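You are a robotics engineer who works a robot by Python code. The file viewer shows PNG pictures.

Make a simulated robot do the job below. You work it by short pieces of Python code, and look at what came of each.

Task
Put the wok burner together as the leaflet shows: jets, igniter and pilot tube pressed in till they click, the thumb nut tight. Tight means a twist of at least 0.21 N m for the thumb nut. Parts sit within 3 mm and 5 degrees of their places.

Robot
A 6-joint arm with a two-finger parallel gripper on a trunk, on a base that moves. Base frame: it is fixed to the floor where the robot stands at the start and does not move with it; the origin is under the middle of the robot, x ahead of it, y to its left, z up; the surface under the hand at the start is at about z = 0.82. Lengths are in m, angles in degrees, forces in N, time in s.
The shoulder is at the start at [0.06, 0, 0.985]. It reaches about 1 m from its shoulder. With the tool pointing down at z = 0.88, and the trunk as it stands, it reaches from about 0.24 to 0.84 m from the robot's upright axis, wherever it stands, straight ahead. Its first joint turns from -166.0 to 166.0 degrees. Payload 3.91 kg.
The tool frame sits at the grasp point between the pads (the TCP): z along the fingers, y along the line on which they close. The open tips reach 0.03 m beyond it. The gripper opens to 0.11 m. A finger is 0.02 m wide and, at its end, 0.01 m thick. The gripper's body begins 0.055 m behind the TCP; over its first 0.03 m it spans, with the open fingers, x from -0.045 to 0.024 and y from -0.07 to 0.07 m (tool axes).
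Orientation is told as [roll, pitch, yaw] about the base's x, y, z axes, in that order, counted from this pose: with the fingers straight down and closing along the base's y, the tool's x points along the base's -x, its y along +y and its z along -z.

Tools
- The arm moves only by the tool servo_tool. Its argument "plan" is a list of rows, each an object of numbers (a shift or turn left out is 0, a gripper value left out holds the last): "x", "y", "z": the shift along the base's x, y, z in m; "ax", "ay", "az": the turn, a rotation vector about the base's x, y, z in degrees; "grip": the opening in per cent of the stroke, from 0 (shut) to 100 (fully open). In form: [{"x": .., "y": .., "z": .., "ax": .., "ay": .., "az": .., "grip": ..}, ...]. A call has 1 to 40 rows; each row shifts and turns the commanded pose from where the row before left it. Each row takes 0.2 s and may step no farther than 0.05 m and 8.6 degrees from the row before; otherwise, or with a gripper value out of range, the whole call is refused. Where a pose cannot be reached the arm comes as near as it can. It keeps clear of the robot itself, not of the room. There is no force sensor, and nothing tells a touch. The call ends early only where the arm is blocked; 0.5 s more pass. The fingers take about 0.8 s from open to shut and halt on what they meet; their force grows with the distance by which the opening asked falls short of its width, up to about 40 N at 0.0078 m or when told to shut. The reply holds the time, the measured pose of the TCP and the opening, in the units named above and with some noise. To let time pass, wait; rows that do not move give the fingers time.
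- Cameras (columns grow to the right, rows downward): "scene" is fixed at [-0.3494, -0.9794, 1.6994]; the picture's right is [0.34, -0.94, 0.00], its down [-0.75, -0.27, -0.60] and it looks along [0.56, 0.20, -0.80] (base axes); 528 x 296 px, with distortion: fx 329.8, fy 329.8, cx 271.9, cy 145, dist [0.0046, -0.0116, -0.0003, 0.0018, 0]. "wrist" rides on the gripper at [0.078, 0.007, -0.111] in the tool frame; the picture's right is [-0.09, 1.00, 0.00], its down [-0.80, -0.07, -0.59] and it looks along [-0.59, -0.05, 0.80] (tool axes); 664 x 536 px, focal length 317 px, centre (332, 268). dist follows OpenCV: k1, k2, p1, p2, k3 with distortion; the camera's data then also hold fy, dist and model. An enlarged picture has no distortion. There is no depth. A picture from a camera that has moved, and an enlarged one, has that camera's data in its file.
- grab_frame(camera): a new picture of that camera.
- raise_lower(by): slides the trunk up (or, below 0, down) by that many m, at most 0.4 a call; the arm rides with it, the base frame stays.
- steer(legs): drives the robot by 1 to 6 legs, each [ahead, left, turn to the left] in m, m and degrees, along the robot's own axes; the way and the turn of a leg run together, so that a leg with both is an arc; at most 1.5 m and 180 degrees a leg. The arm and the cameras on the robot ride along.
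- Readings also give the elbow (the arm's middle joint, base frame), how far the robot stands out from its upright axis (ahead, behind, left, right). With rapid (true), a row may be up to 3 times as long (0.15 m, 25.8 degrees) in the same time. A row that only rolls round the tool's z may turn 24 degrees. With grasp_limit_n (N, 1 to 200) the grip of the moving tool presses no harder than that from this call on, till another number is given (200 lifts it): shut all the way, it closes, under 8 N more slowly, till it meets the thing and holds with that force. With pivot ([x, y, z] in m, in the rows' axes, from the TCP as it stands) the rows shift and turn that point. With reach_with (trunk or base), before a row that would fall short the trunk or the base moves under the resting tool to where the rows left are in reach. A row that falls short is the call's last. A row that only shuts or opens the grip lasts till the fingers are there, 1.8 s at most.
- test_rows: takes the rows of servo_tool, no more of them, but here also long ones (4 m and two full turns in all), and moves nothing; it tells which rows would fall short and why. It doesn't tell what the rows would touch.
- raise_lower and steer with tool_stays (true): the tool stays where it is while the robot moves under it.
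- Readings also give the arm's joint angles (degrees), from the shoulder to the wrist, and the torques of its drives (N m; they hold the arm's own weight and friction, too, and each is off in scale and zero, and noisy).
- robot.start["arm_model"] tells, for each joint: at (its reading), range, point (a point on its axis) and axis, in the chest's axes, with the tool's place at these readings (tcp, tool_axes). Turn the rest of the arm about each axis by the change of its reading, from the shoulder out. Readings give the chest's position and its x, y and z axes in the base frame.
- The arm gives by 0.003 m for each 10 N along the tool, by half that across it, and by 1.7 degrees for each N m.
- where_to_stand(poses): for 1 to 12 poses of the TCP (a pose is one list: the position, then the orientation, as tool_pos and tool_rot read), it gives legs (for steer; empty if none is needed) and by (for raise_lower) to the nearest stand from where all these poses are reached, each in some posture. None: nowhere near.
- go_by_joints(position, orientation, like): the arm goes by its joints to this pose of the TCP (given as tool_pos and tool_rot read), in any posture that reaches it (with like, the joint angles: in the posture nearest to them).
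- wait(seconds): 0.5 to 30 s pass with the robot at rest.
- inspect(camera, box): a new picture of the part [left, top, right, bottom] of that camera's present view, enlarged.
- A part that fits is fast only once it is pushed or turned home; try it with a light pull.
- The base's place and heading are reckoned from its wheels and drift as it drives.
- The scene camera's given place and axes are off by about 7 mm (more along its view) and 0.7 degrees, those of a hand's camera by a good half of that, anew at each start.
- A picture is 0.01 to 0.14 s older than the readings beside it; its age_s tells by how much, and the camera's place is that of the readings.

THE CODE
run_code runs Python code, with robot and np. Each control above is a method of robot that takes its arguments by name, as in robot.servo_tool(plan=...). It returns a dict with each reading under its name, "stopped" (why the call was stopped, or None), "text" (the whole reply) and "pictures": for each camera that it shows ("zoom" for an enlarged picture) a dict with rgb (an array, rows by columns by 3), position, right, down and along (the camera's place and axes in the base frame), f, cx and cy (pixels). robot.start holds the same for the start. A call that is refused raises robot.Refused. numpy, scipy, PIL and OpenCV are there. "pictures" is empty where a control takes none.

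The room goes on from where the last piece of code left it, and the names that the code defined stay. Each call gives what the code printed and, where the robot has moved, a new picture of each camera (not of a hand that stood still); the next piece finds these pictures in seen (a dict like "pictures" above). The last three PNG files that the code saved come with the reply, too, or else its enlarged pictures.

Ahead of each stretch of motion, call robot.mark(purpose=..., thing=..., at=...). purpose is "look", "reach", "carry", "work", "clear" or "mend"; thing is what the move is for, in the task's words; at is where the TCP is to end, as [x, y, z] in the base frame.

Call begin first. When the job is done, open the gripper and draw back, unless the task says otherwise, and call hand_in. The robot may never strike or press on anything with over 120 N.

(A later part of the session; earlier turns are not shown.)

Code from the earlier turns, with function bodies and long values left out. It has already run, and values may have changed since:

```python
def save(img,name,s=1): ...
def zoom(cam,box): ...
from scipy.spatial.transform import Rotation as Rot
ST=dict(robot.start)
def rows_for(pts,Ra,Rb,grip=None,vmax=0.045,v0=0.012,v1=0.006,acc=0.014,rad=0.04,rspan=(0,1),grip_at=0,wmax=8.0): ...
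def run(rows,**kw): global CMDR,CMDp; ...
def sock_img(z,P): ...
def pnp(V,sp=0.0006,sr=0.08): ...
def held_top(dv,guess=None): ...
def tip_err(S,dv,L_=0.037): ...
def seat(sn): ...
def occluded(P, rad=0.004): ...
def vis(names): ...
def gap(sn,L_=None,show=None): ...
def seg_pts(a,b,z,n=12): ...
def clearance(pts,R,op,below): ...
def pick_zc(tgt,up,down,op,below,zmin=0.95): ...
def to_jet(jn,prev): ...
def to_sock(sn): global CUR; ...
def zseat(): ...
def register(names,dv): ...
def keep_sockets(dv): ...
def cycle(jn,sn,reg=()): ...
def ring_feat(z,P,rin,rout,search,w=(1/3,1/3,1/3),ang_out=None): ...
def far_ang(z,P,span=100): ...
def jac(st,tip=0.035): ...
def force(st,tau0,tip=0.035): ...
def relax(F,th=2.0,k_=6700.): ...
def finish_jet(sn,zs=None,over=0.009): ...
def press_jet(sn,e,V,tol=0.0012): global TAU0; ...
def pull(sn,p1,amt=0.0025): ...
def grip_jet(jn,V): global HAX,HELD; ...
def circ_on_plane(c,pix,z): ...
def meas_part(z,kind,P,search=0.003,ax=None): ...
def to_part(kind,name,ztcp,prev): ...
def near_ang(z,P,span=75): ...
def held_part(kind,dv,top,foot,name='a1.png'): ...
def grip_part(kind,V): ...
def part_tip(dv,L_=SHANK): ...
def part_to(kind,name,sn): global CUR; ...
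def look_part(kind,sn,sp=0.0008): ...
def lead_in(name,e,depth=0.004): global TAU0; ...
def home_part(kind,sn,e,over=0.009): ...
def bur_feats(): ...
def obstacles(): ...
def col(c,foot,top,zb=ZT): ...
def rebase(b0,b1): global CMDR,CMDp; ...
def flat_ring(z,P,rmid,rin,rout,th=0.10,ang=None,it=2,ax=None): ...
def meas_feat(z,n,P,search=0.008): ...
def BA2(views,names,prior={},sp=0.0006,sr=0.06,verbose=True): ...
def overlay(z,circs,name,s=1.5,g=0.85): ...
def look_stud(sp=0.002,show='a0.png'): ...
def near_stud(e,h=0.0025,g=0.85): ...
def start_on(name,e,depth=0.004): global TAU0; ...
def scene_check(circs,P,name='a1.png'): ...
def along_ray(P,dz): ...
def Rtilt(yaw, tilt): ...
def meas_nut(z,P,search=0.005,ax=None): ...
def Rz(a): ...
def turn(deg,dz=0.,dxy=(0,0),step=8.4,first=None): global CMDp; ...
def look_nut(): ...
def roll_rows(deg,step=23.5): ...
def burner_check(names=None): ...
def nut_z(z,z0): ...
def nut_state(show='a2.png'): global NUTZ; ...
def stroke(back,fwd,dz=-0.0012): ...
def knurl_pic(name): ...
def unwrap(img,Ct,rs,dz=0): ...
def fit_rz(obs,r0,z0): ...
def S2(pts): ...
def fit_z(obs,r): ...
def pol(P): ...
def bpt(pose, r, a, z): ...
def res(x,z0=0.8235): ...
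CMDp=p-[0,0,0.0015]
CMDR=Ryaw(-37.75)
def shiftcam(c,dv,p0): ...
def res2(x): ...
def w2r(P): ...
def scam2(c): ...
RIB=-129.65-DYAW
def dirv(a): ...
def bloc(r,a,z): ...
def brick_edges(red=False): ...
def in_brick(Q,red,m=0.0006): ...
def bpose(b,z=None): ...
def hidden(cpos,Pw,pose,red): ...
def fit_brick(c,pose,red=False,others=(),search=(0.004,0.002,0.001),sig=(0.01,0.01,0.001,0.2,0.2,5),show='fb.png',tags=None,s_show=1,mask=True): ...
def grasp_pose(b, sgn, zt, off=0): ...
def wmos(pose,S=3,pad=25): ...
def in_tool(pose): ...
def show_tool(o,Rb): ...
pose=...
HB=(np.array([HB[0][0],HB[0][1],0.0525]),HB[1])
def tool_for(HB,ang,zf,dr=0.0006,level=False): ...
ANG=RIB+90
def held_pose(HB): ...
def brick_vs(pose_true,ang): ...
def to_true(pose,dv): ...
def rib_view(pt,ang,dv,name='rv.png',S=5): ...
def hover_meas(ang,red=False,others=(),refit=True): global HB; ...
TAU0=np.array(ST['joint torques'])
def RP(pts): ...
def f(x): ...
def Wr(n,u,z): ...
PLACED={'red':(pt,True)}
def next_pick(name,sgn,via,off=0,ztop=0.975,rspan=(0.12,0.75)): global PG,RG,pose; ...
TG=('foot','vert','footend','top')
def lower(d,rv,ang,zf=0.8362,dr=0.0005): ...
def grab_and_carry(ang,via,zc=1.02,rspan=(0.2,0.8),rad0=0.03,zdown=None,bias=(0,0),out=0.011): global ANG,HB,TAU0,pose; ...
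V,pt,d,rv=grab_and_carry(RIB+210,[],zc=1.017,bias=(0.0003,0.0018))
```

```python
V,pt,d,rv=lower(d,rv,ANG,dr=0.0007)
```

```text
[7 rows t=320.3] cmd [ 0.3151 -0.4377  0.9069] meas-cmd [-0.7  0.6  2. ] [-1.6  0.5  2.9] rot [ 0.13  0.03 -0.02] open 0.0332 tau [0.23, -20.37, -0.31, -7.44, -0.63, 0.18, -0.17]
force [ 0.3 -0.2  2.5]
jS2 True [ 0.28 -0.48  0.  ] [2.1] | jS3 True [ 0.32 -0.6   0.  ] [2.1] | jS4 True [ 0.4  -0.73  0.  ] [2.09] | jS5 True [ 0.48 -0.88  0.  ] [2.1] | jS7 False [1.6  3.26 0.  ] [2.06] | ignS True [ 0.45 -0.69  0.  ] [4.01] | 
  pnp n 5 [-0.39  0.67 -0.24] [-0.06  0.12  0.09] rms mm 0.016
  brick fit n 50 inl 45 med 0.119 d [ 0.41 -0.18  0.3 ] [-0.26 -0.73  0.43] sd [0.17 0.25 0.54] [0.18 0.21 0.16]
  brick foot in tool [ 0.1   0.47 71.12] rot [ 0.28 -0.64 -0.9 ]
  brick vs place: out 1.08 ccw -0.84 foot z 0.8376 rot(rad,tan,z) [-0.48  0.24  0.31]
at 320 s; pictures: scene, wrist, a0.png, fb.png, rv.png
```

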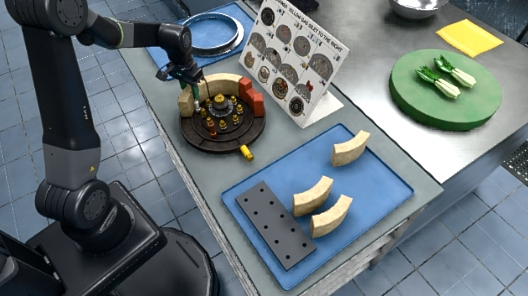

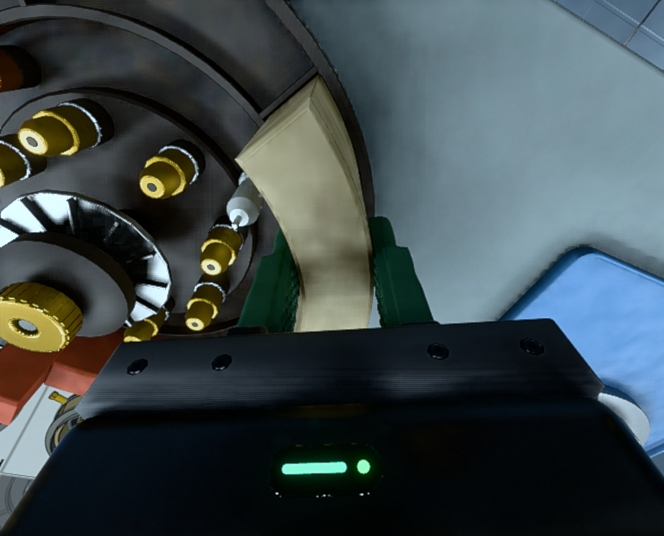

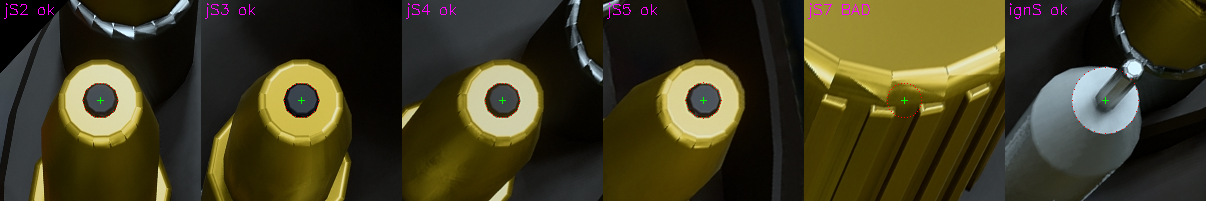

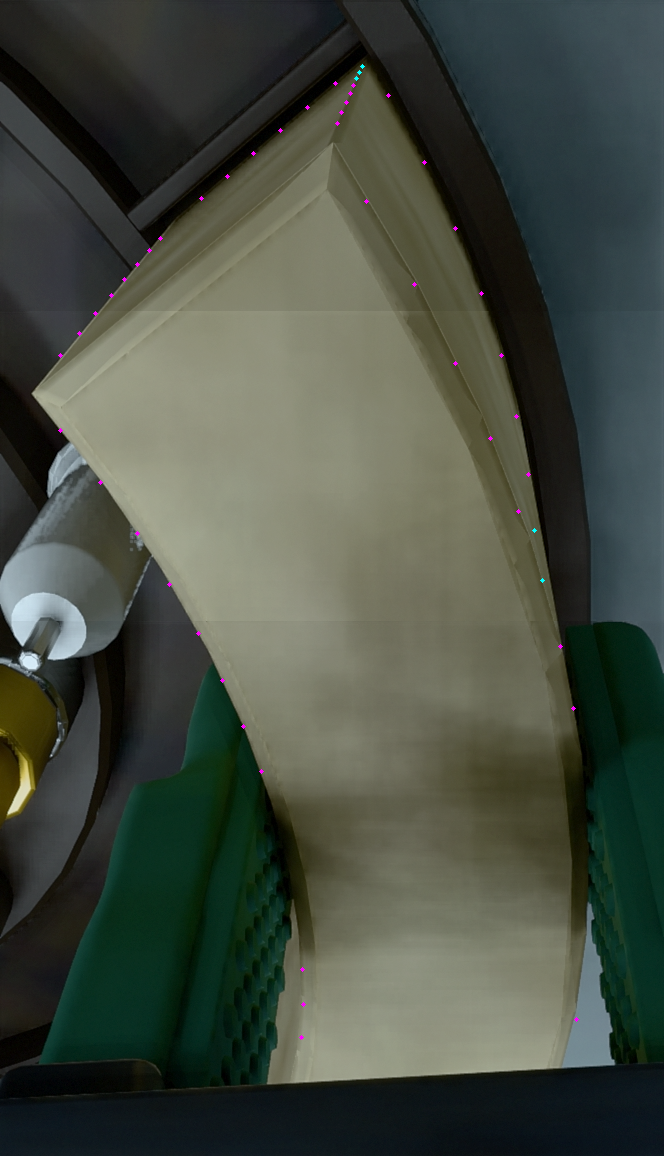

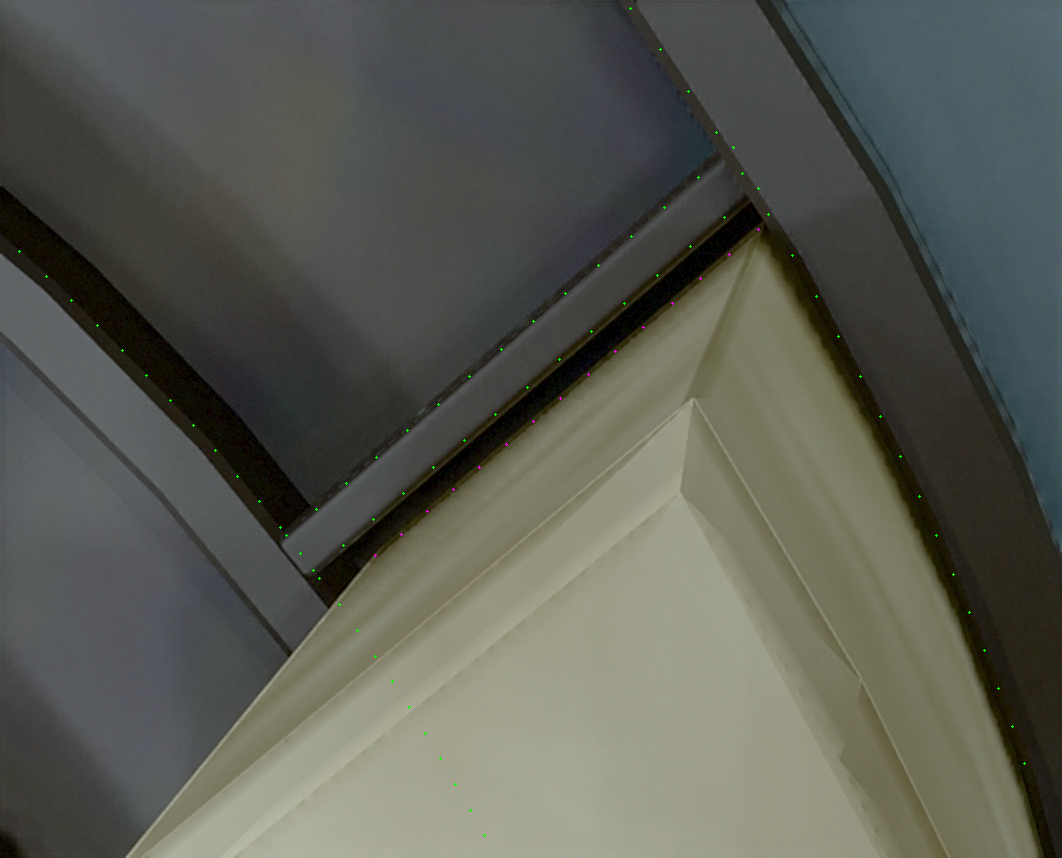

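```python
PLACED['b1']=(pt,False)
next_pick('b4',+1,[],off=0,ztop=0.982)
```

```text
[1 rows t=321.2] cmd [ 0.3151 -0.4377  0.9069] meas-cmd [-1.  -0.4 -0.3] [0.1 0.1 0.4] rot [ 0.02  0.11 -0.12] open 0.0469 tau [0.57, -19.76, -0.65, -6.39, -0.57, 0.1, -0.11]
[18 rows t=325.8] cmd [ 0.0853 -0.9363  0.8968] meas-cmd [-0.1  2.2 -2.2] [-1.1  0.8 -2.8] rot [0.12 0.06 0.17] open 0.0469 tau [-0.01, -25.04, -0.41, -6.93, -0.74, -0.07, -0.06]
  brick fit n 61 inl 56 med 0.104 d [0.26 0.24 0.42] [-0.12  0.18 -0.  ] sd [0.22 0.11 0.41] [0.16 0.2  0.11]
  brick foot in tool [-2.38 -1.52 69.89] rot [ 0.26 -0.04  0.17]
at 326 s; pictures: scene, wrist, fb.png
```

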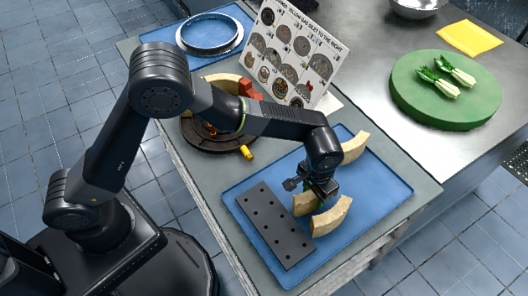

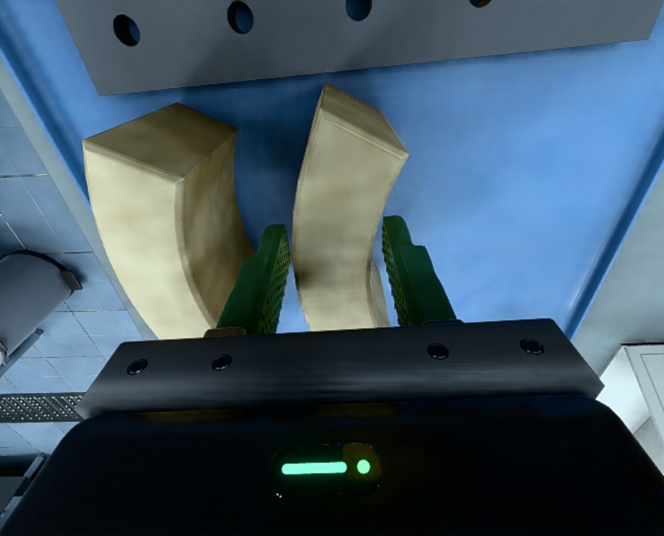

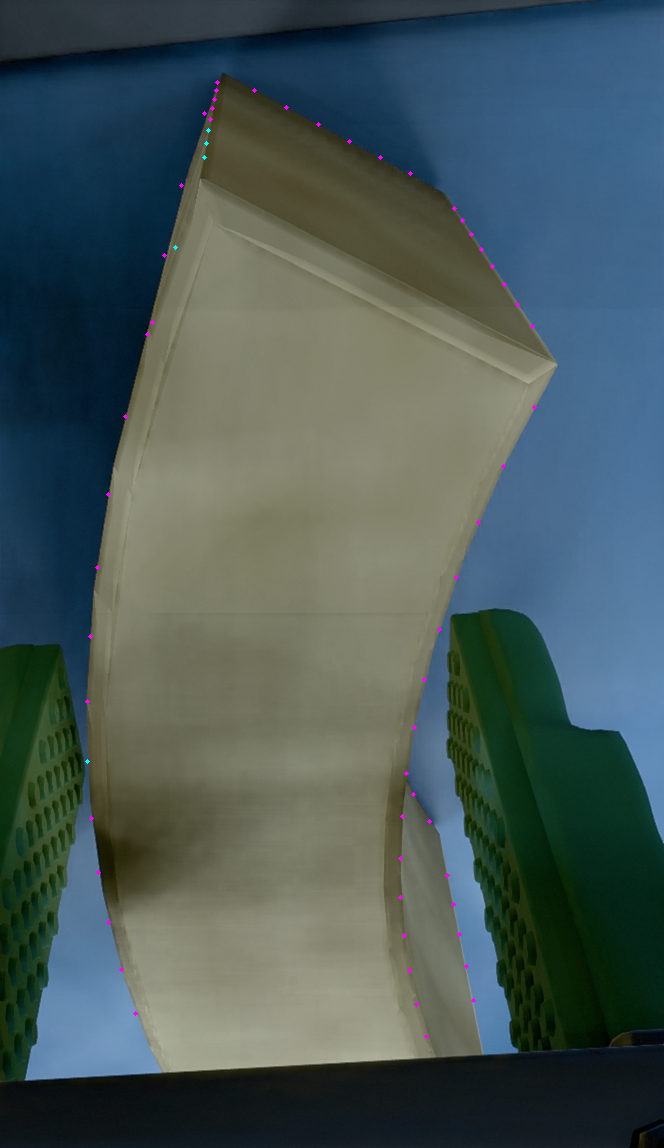

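```python
V,pt,d,rv=grab_and_carry(RIB+270,[],zc=1.003,bias=(-0.0008,0.001),rspan=(0.16,0.8))
```

```text
[1 rows t=326.8] cmd [ 0.0853 -0.9363  0.8968] meas-cmd [-0.4  1.7 -1.8] [ 0.   0.8 -1.6] rot [0.26 0.21 0.08] open 0.0332 tau [0.08, -24.16, -0.21, -7.27, -0.82, 0.27, -0.1]
  brick fit n 42 inl 42 med 0.075 d [-0.11  0.47  0.71] [ 0.09 -0.02  1.12] sd [0.28 0.22 0.47] [0.2  0.18 0.26]
  brick foot in tool [-2.17 -0.64 69.5 ] rot [ 0.21 -0.2  -1.05]
[23 rows t=332.2] cmd [ 0.1992 -0.4796  0.9268] meas-cmd [-1.3 -0.   2.6] [-1.6 -0.3  3.5] rot [ 0.1  -0.42 -0.11] open 0.0332 tau [0.51, -15.67, -0.75, -6.98, -0.87, -0.09, -0.15]
jS1 True [-1.21 -2.15  0.  ] [2.09] | jS2 True [-1.12 -2.03  0.  ] [2.09] | jS3 True [-1.05 -2.03  0.  ] [2.1] | jS4 True [-1.03 -2.1   0.  ] [2.1] | jS8 True [-1.21 -2.33  0.  ] [2.1] | ignS True [-0.97 -2.03  0.  ] [3.99] | 
  pnp n 6 [ 0.99  1.82 -0.02] [ 0.09 -0.    0.1 ] rms mm 0.008
  brick fit n 42 inl 42 med 0.113 d [-0.46 -0.64  0.8 ] [-0.48  0.58  0.34] sd [0.29 0.32 0.55] [0.21 0.28 0.3 ]
  brick foot in tool [-2.95 -0.57 68.7 ] rot [ 0.34 -0.94 -1.38]
  brick vs place: out 0.27 ccw -0.65 foot z 0.8607 rot(rad,tan,z) [ 0.52 -0.14  0.33]
at 332 s; pictures: scene, wrist, a0.png, fb.png, rv.png
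```

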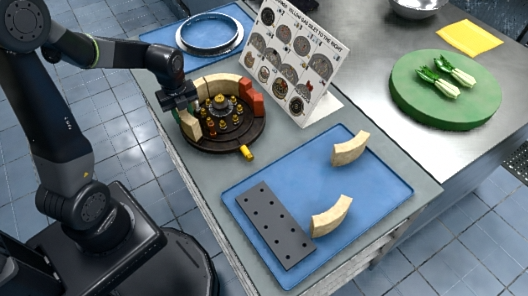

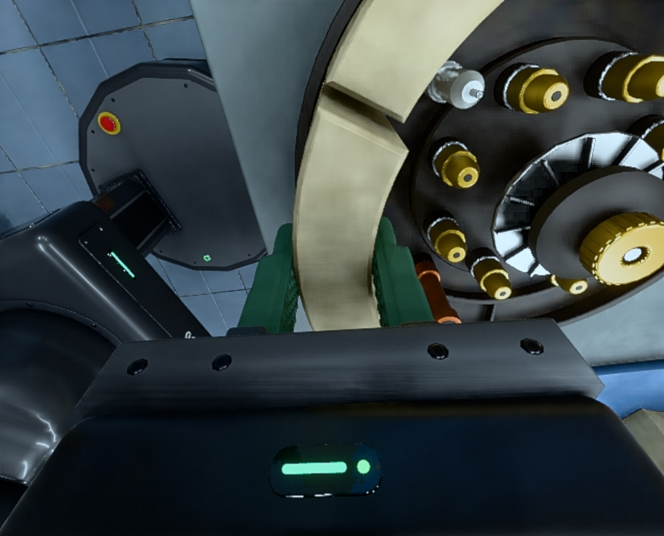

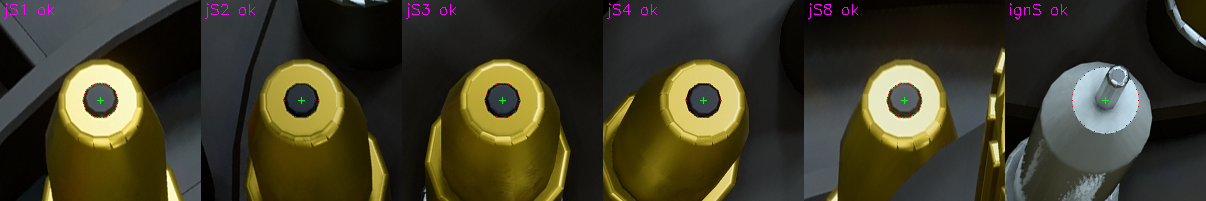

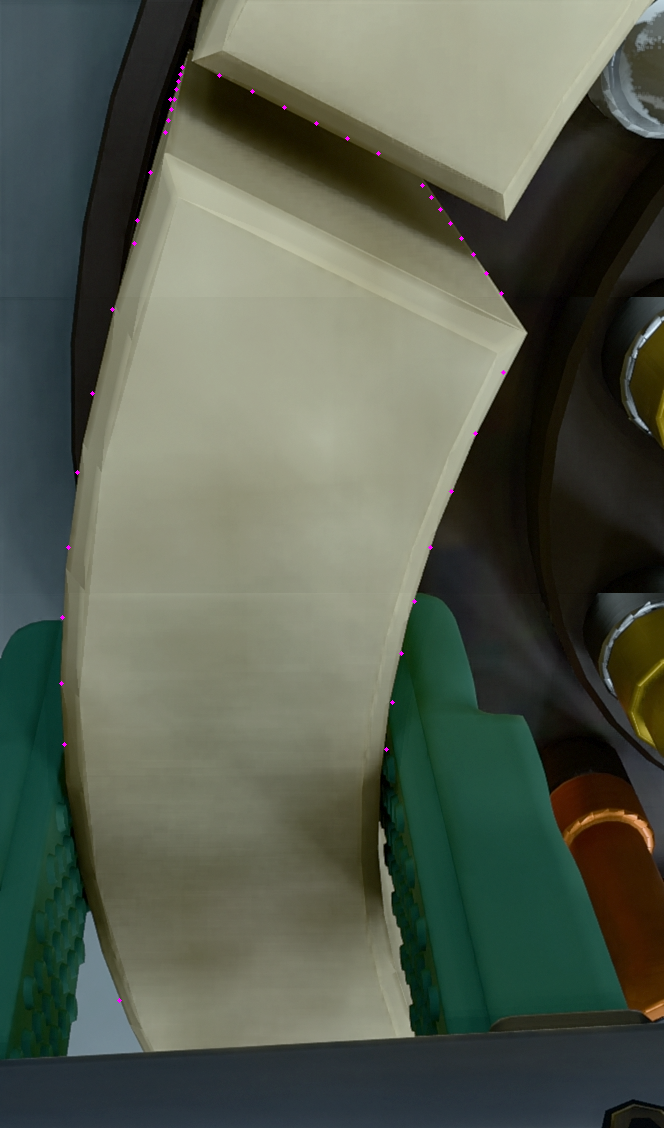

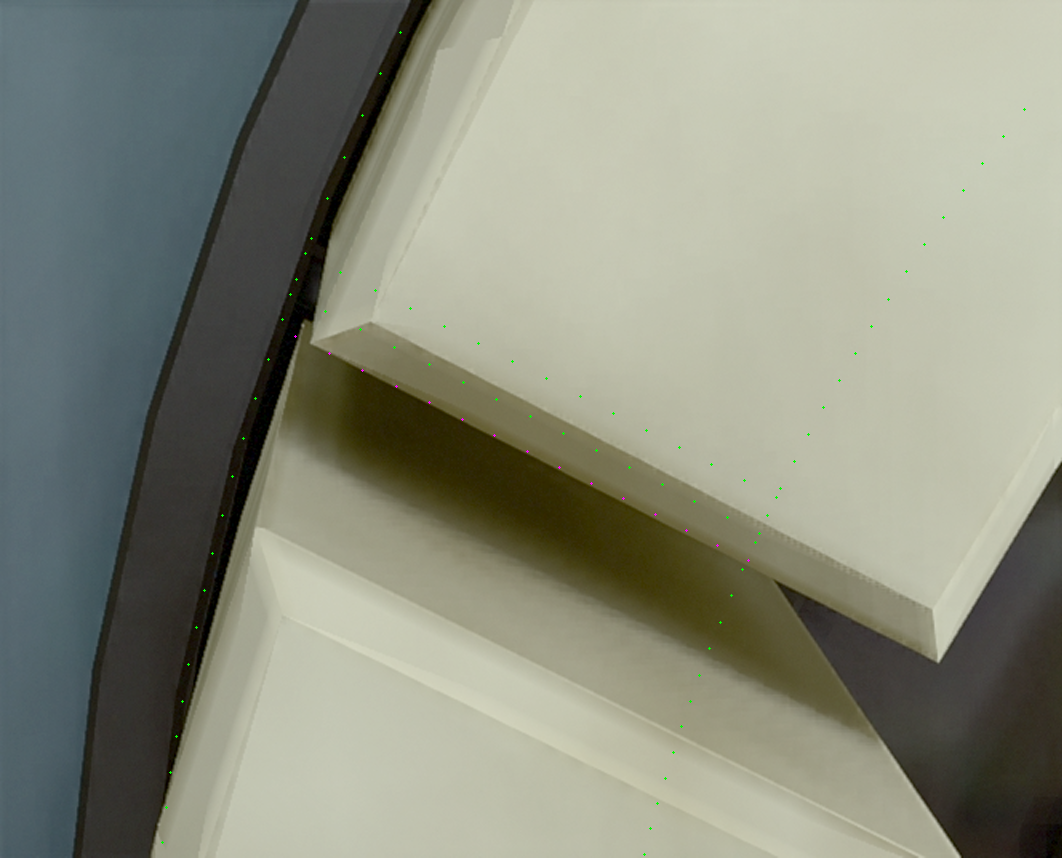

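```python
pt=to_true(held_pose(HB),V['dv']);d,rv=brick_vs(pt,ANG)
def lower(d,rv,ang,zf=0.8362,dr=0.0007,refit=False):
    Ra=Rot.from_euler('z',ang,degrees=True).as_matrix();c=Ra@np.array([dr-d[0],-d[1],0]);dz=zf-d[2]
    w=np.array([0.08,0.16,0.2,0.2,0.17,0.12,0.07]);cw=np.array([0.7,0.3,0,0,0,0,0])
    rows=[dict(x=float(c[0]*b),y=float(c[1]*b),z=float(dz*a),az=float(-rv[2]*b)) for a,b in zip(w,cw)]
    K0=zoom('wrist',[270,60,436,194])['rgb']
    r=run(rows);print('force',force(ST,TAU0,0.07).round(1))
    K1=zoom('wrist',[270,60,436,194])['rgb'];out=hover_meas(ang,refit=refit);save(np.hstack([K0,K1]),'fb.png');return out
V,pt,d,rv=lower(d,rv,ANG)
```

```text
brick vs place: out 0.33 ccw -1.44 foot z 0.8599 rot(rad,tan,z) [-0.22  0.   -0.01]
[7 rows t=333.8] cmd [ 0.198  -0.4804  0.9031] meas-cmd [-0.4  0.9  4.6] [-1.4 -0.2  6.4] rot [ 0.24 -0.15  0.05] open 0.0332 tau [-0.58, -13.76, -0.21, -6.35, -0.55, -0.76, 0.05]
force [-2.4 -0.9  6.7]
jS2 True [-1.48 -1.33  0.  ] [2.09] | jS3 True [-1.38 -1.29  0.  ] [2.1] | jS4 True [-1.32 -1.32  0.  ] [2.1] | jS8 True [-1.52 -1.43  0.  ] [2.12] | ignS True [-1.25 -1.3   0.  ] [4.] | 
  pnp n 5 [ 1.31  1.07 -0.27] [-0.01 -0.07  0.09] rms mm 0.013
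  brick vs place: out 0.14 ccw -0.72 foot z 0.8379 rot(rad,tan,z) [-0.11 -0.19  0.14]
at 334 s; pictures: scene, wrist, a0.png, rv.png, fb.png
```

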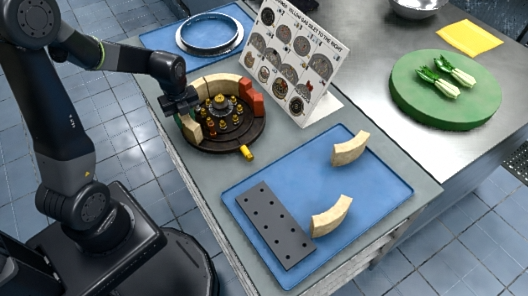

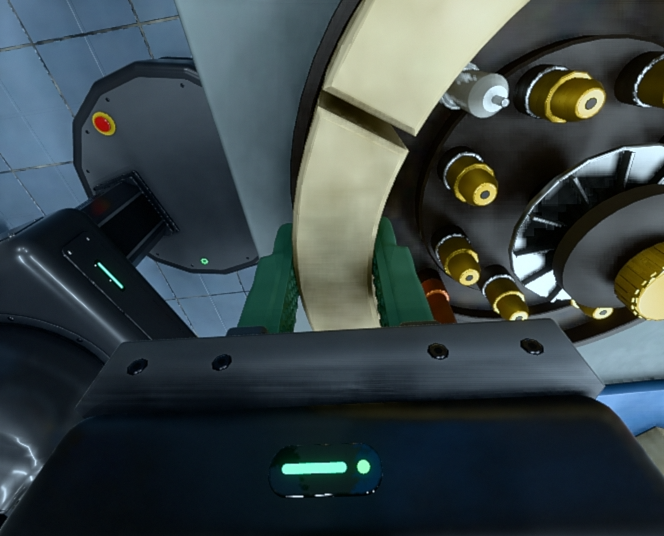

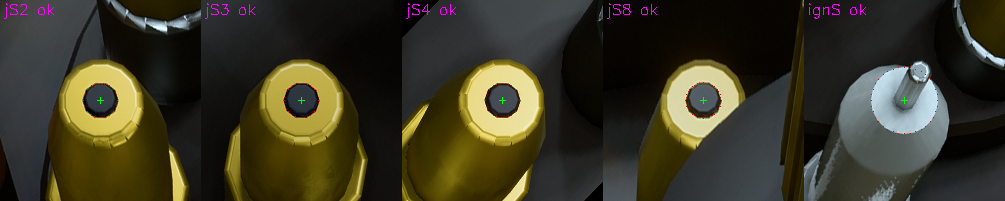

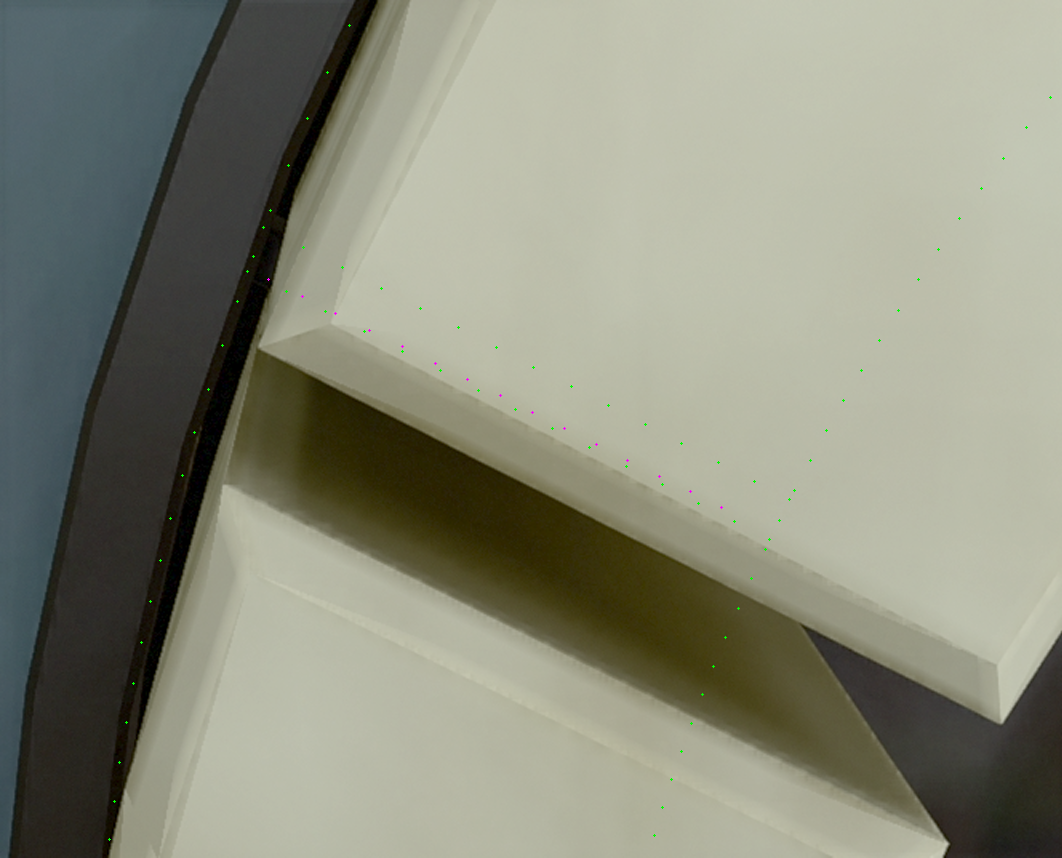

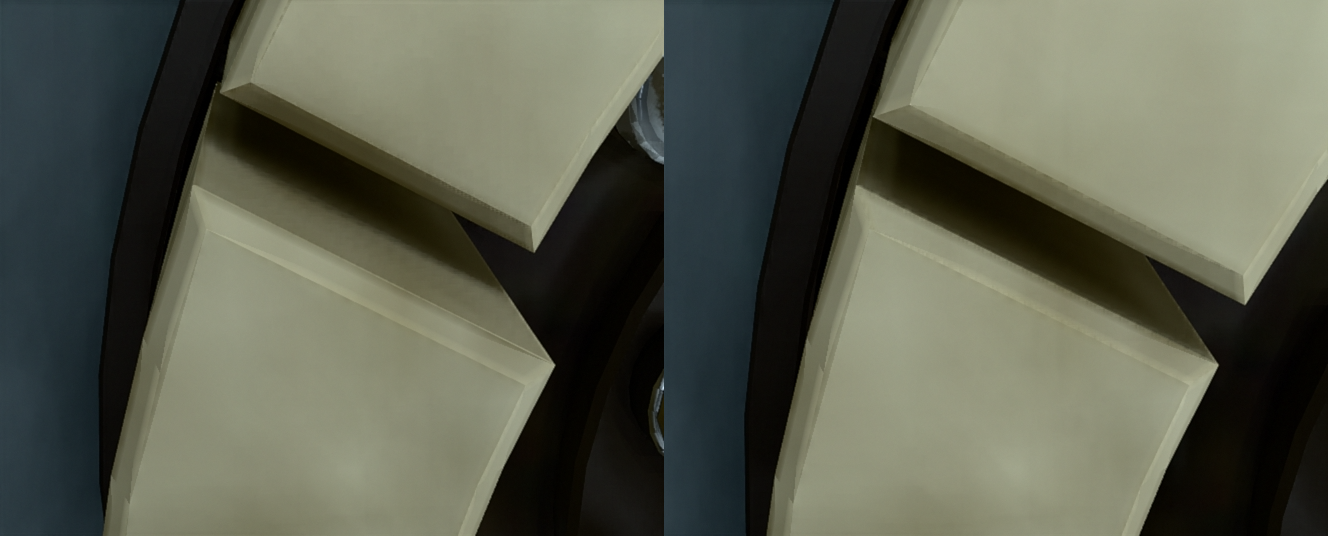

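```python
PLACED['b4']=(pt,False)
next_pick('b3',+1,[],off=0,ztop=0.982)
```

```text
[1 rows t=334.4] cmd [ 0.198  -0.4804  0.9031] meas-cmd [1.3 0.3 1.4] [0.2 0.5 2.3] rot [ 0.09 -0.21  0.2 ] open 0.0469 tau [-0.04, -14.03, -0.73, -4.91, -0.56, -0.08, -0.03]
[22 rows t=339.8] cmd [ 0.2835 -1.0016  0.8968] meas-cmd [-2.5  2.3  2.7] [-2.2  2.5  2. ] rot [ 0.18  0.2  -0.11] open 0.0469 tau [-0.09, -32.05, -0.49, -8.27, -0.83, -0.03, -0.03]
  brick fit n 57 inl 54 med 0.083 d [-1.91  0.64  3.44] [-0.08  0.09  0.31] sd [0.2  0.13 0.41] [0.15 0.17 0.14]
  brick foot in tool [-2.62 -0.94 71.77] rot [ 0.14 -0.25 -0.41]
at 340 s; pictures: scene, wrist, fb.png
```

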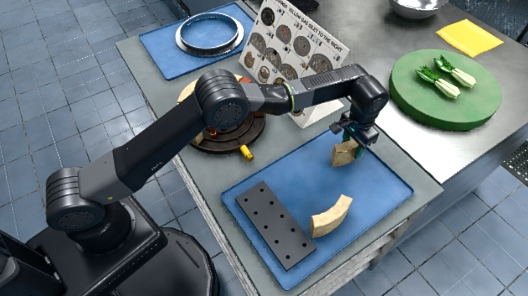

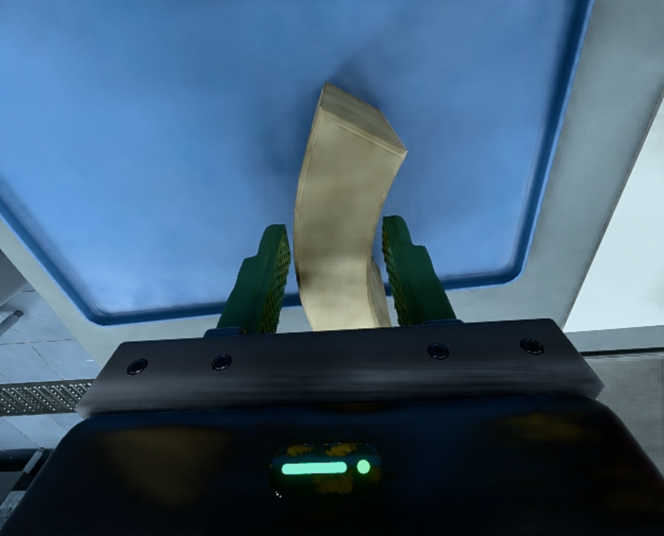

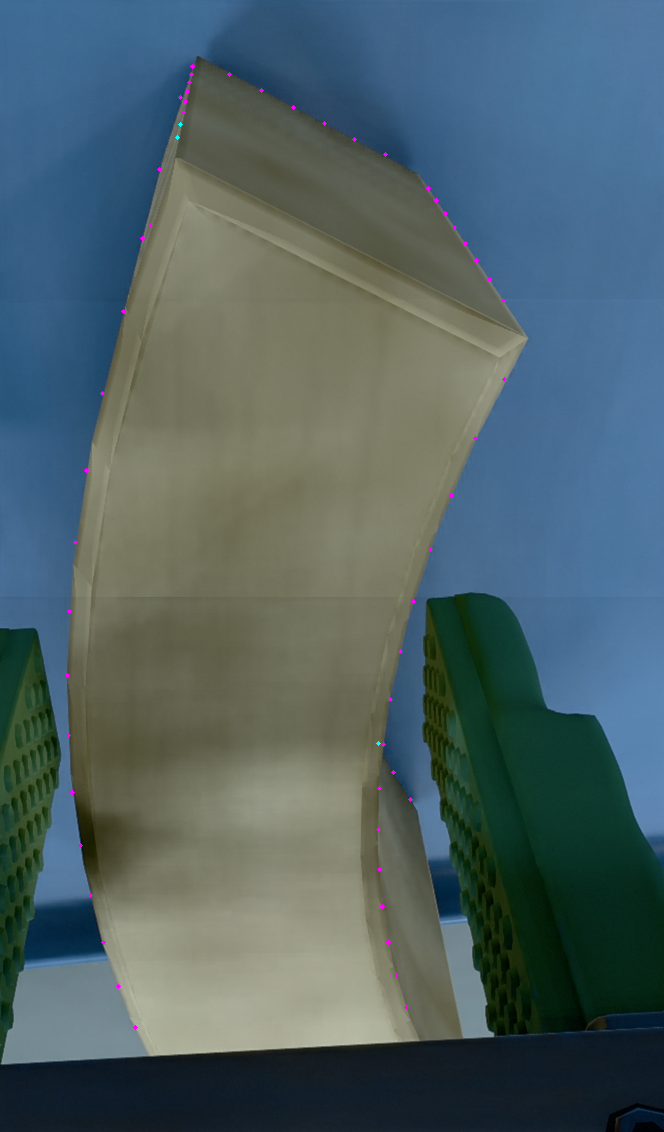

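```python
V,pt,d,rv=grab_and_carry(RIB+30,[Wr(0.68,-0.56,0.955)],zc=0.955,zdown=0.948,out=0.028,bias=(-0.0003,0.001),rspan=(0.12,0.7))
```

```text
[1 rows t=341.0] cmd [ 0.2835 -1.0016  0.8968] meas-cmd [-2.1  2.5  1.5] [-1.2  1.5  0.4] rot [0.33 0.17 0.08] open 0.0327 tau [0.15, -31.72, -0.52, -9.44, -0.85, -0.28, -0.1]
  brick fit n 43 inl 43 med 0.075 d [ 1.12  0.34 -0.97] [ 0.06 -0.07  1.35] sd [0.27 0.2  0.46] [0.19 0.18 0.23]
  brick foot in tool [-3.15 -0.57 71.52] rot [ 0.18 -0.33 -1.58]
[13 rows t=344.5] cmd [ 0.2692 -0.6811  0.9288] meas-cmd [-0.5  1.6 -0.6] [ 0.5 -0.3  0.8] rot [ 0.04  0.49 -0.08] open 0.0327 tau [0.28, -23.86, -0.97, -8.66, -0.93, -0.08, -0.13]
jS1 True [-0.27 -0.38  0.  ] [2.1] | jS2 True [-0.24 -0.32  0.  ] [2.1] | jS5 False [ 2.65 -5.44  0.  ] [1.87] | jS6 True [-0.22 -0.53  0.  ] [2.1] | jS7 True [-0.23 -0.52  0.  ] [2.09] | jS8 True [-0.26 -0.48  0.  ] [2.1] | 
  pnp n 5 [ 0.39  0.51 -0.2 ] [ 0.01 -0.05  0.05] rms mm 0.004
  brick fit n 43 inl 43 med 0.056 d [-0.05  0.06  0.03] [0.04 0.03 0.05] sd [0.18 0.25 0.41] [0.17 0.18 0.22]
  brick foot in tool [-3.09 -0.52 71.49] rot [ 0.15 -0.3  -1.62]
  brick vs place: out -0.62 ccw -0.58 foot z 0.8565 rot(rad,tan,z) [-0.15 -0.18  0.02]
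at 345 s; pictures: scene, wrist, a0.png, fb.png, rv.png
```

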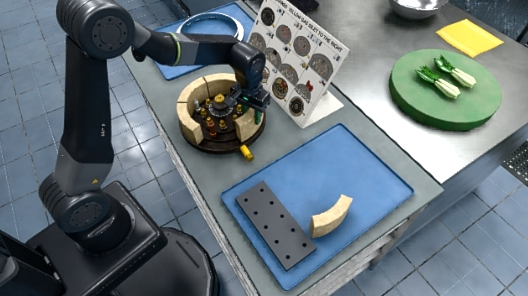

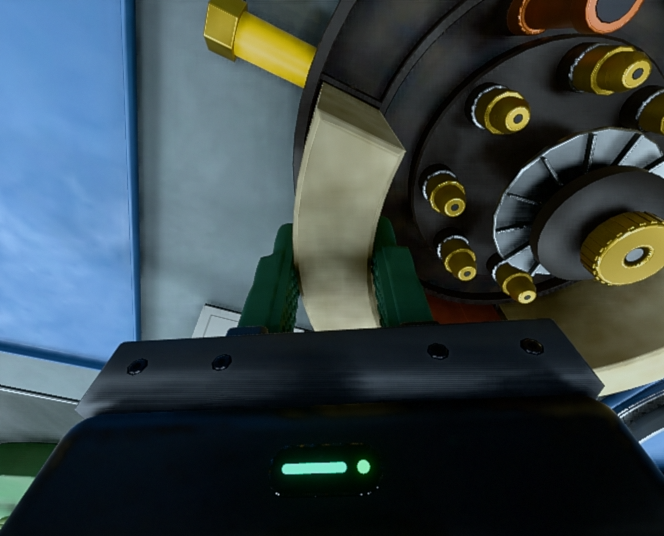

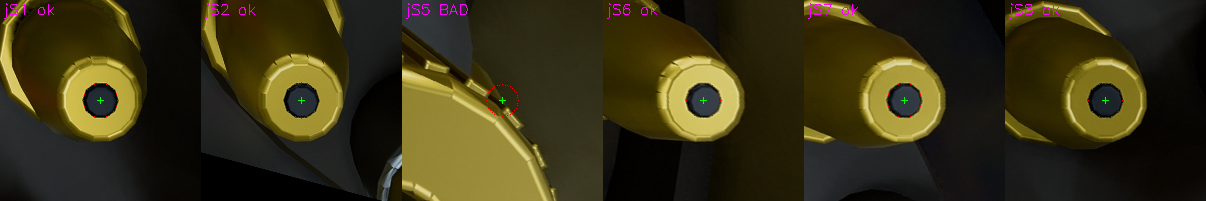

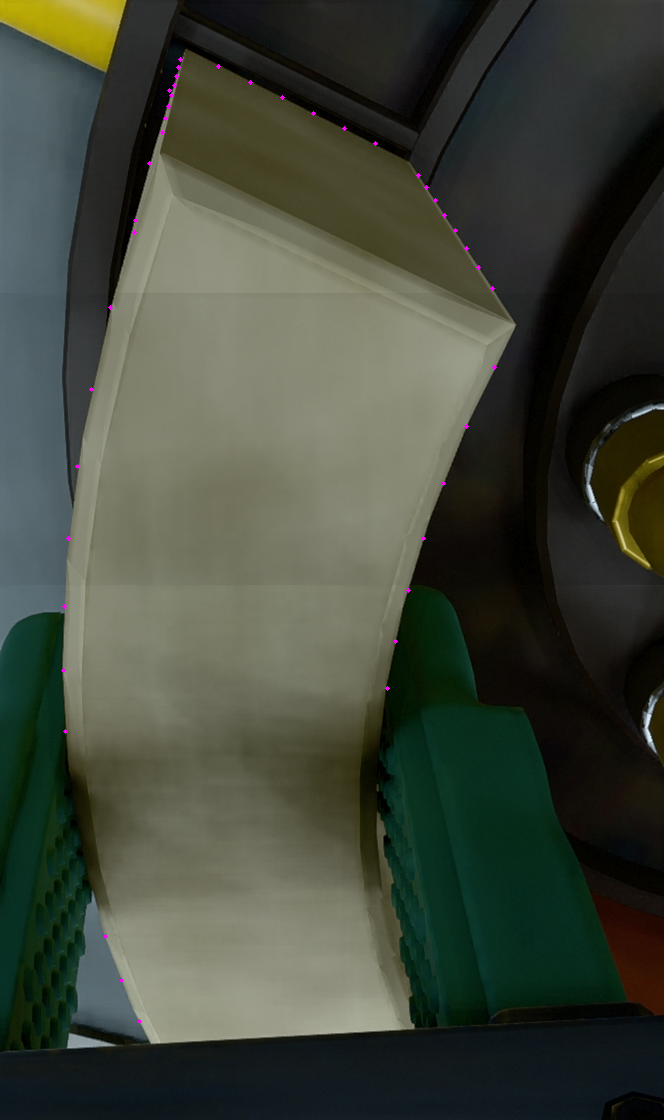

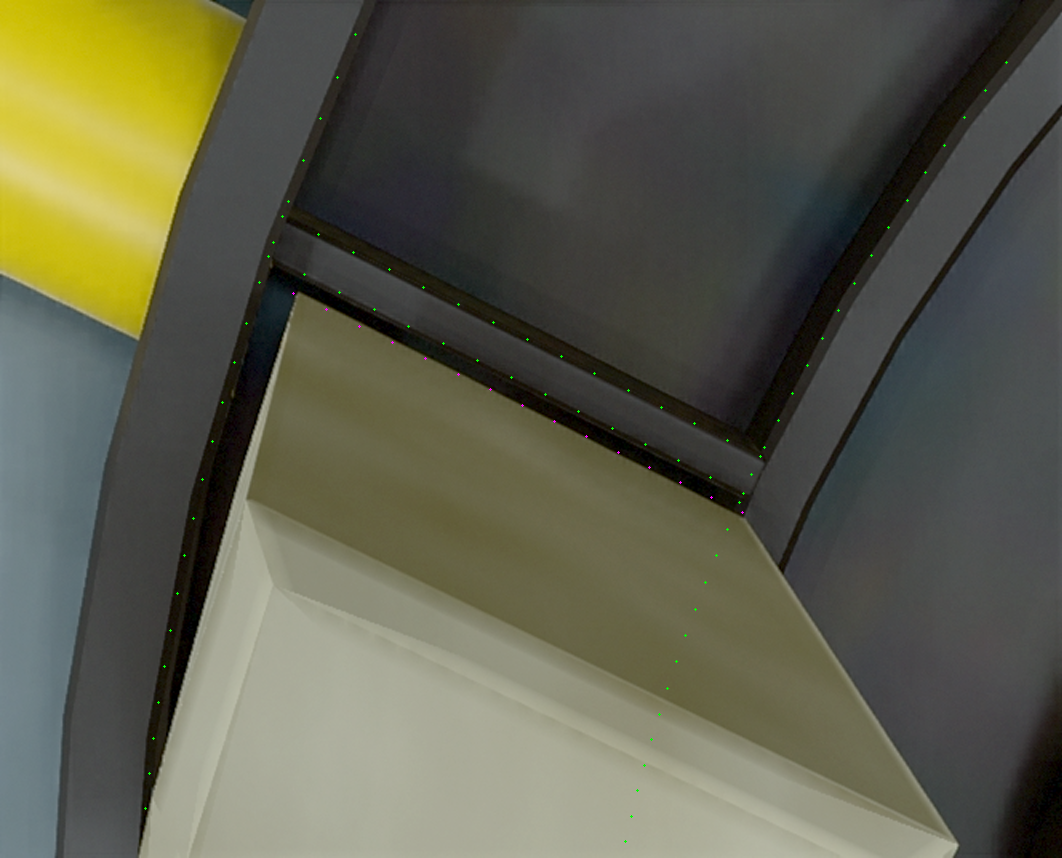

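```python
V,pt,d,rv=lower(d,rv,ANG)
```

```text
[7 rows t=346.1] cmd [ 0.2695 -0.6825  0.9085] meas-cmd [-1.5  0.3  1.7] [-1.   0.2  2.8] rot [ 0.11  0.33 -0.11] open 0.0327 tau [-0.76, -21.47, -0.42, -7.88, -0.48, -0.29, -0.03]
force [-1.3 -0.8  4.4]
jS1 True [-0.13 -0.7   0.  ] [2.11] | jS5 False [ 1.48 -3.2   0.  ] [2.24] | jS7 True [ 0.29 -0.92  0.  ] [2.11] | jS8 True [-0.   -0.87  0.  ] [2.11] | 
  pnp n 3 [ 0.52  1.09 -0.66] [-0.    0.04  0.08] rms mm 0.009
  brick vs place: out 1.46 ccw -0.67 foot z 0.838 rot(rad,tan,z) [-0.05 -0.14 -0.05]
at 346 s; pictures: scene, wrist, a0.png, rv.png, fb.png
```

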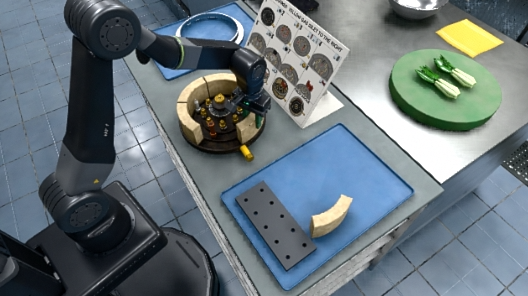

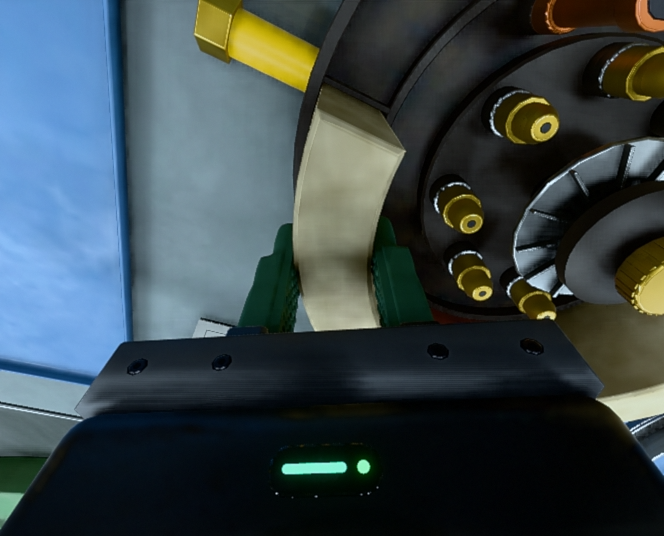

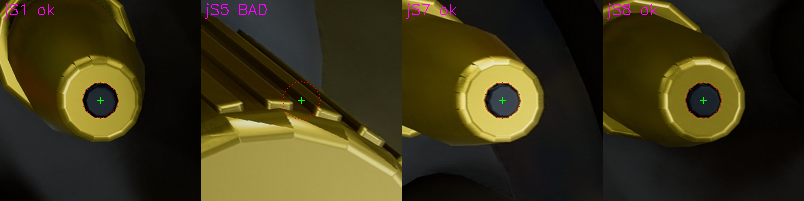

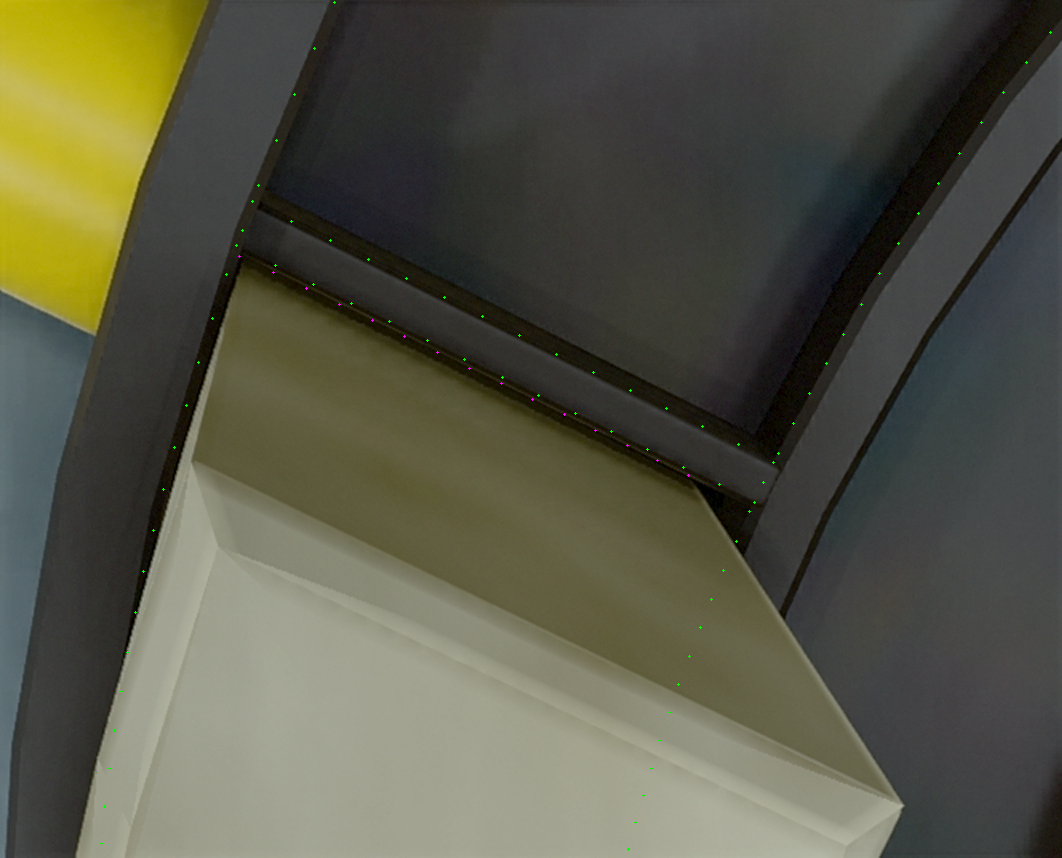

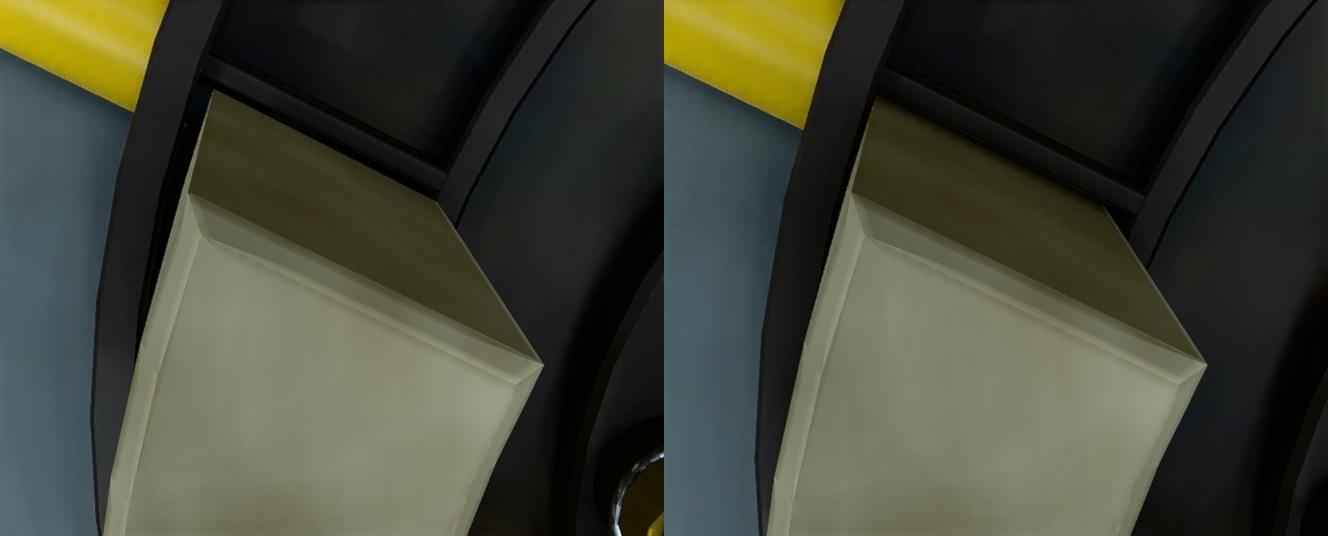

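```python
PLACED['b3']=(pt,False)
next_pick('b5',+1,[],off=2,ztop=0.972)
```

```text
[1 rows t=347.0] cmd [ 0.2695 -0.6825  0.9085] meas-cmd [-0.6  1.2 -0.6] [-0.4  1.1  0.5] rot [ 0.17  0.48 -0.07] open 0.0469 tau [0.25, -21.75, -0.1, -6.65, -0.63, -0.07, -0.11]
[14 rows t=350.9] cmd [ 0.048  -1.0018  0.8968] meas-cmd [-0.9  0.4  1.2] [ 0.4 -1.5  0.4] rot [0.56 0.12 0.17] open 0.0469 tau [-0.25, -26.75, -0.92, -7.51, -0.7, 0.03, -0.08]
  brick fit n 60 inl 53 med 0.055 d [-0.48  0.95  2.02] [0.11 0.16 0.43] sd [0.19 0.13 0.37] [0.14 0.17 0.13]
  brick foot in tool [ 2.92  0.26 71.71] rot [ 0.41 -0.2   1.75]
at 351 s; pictures: scene, wrist, fb.png
```

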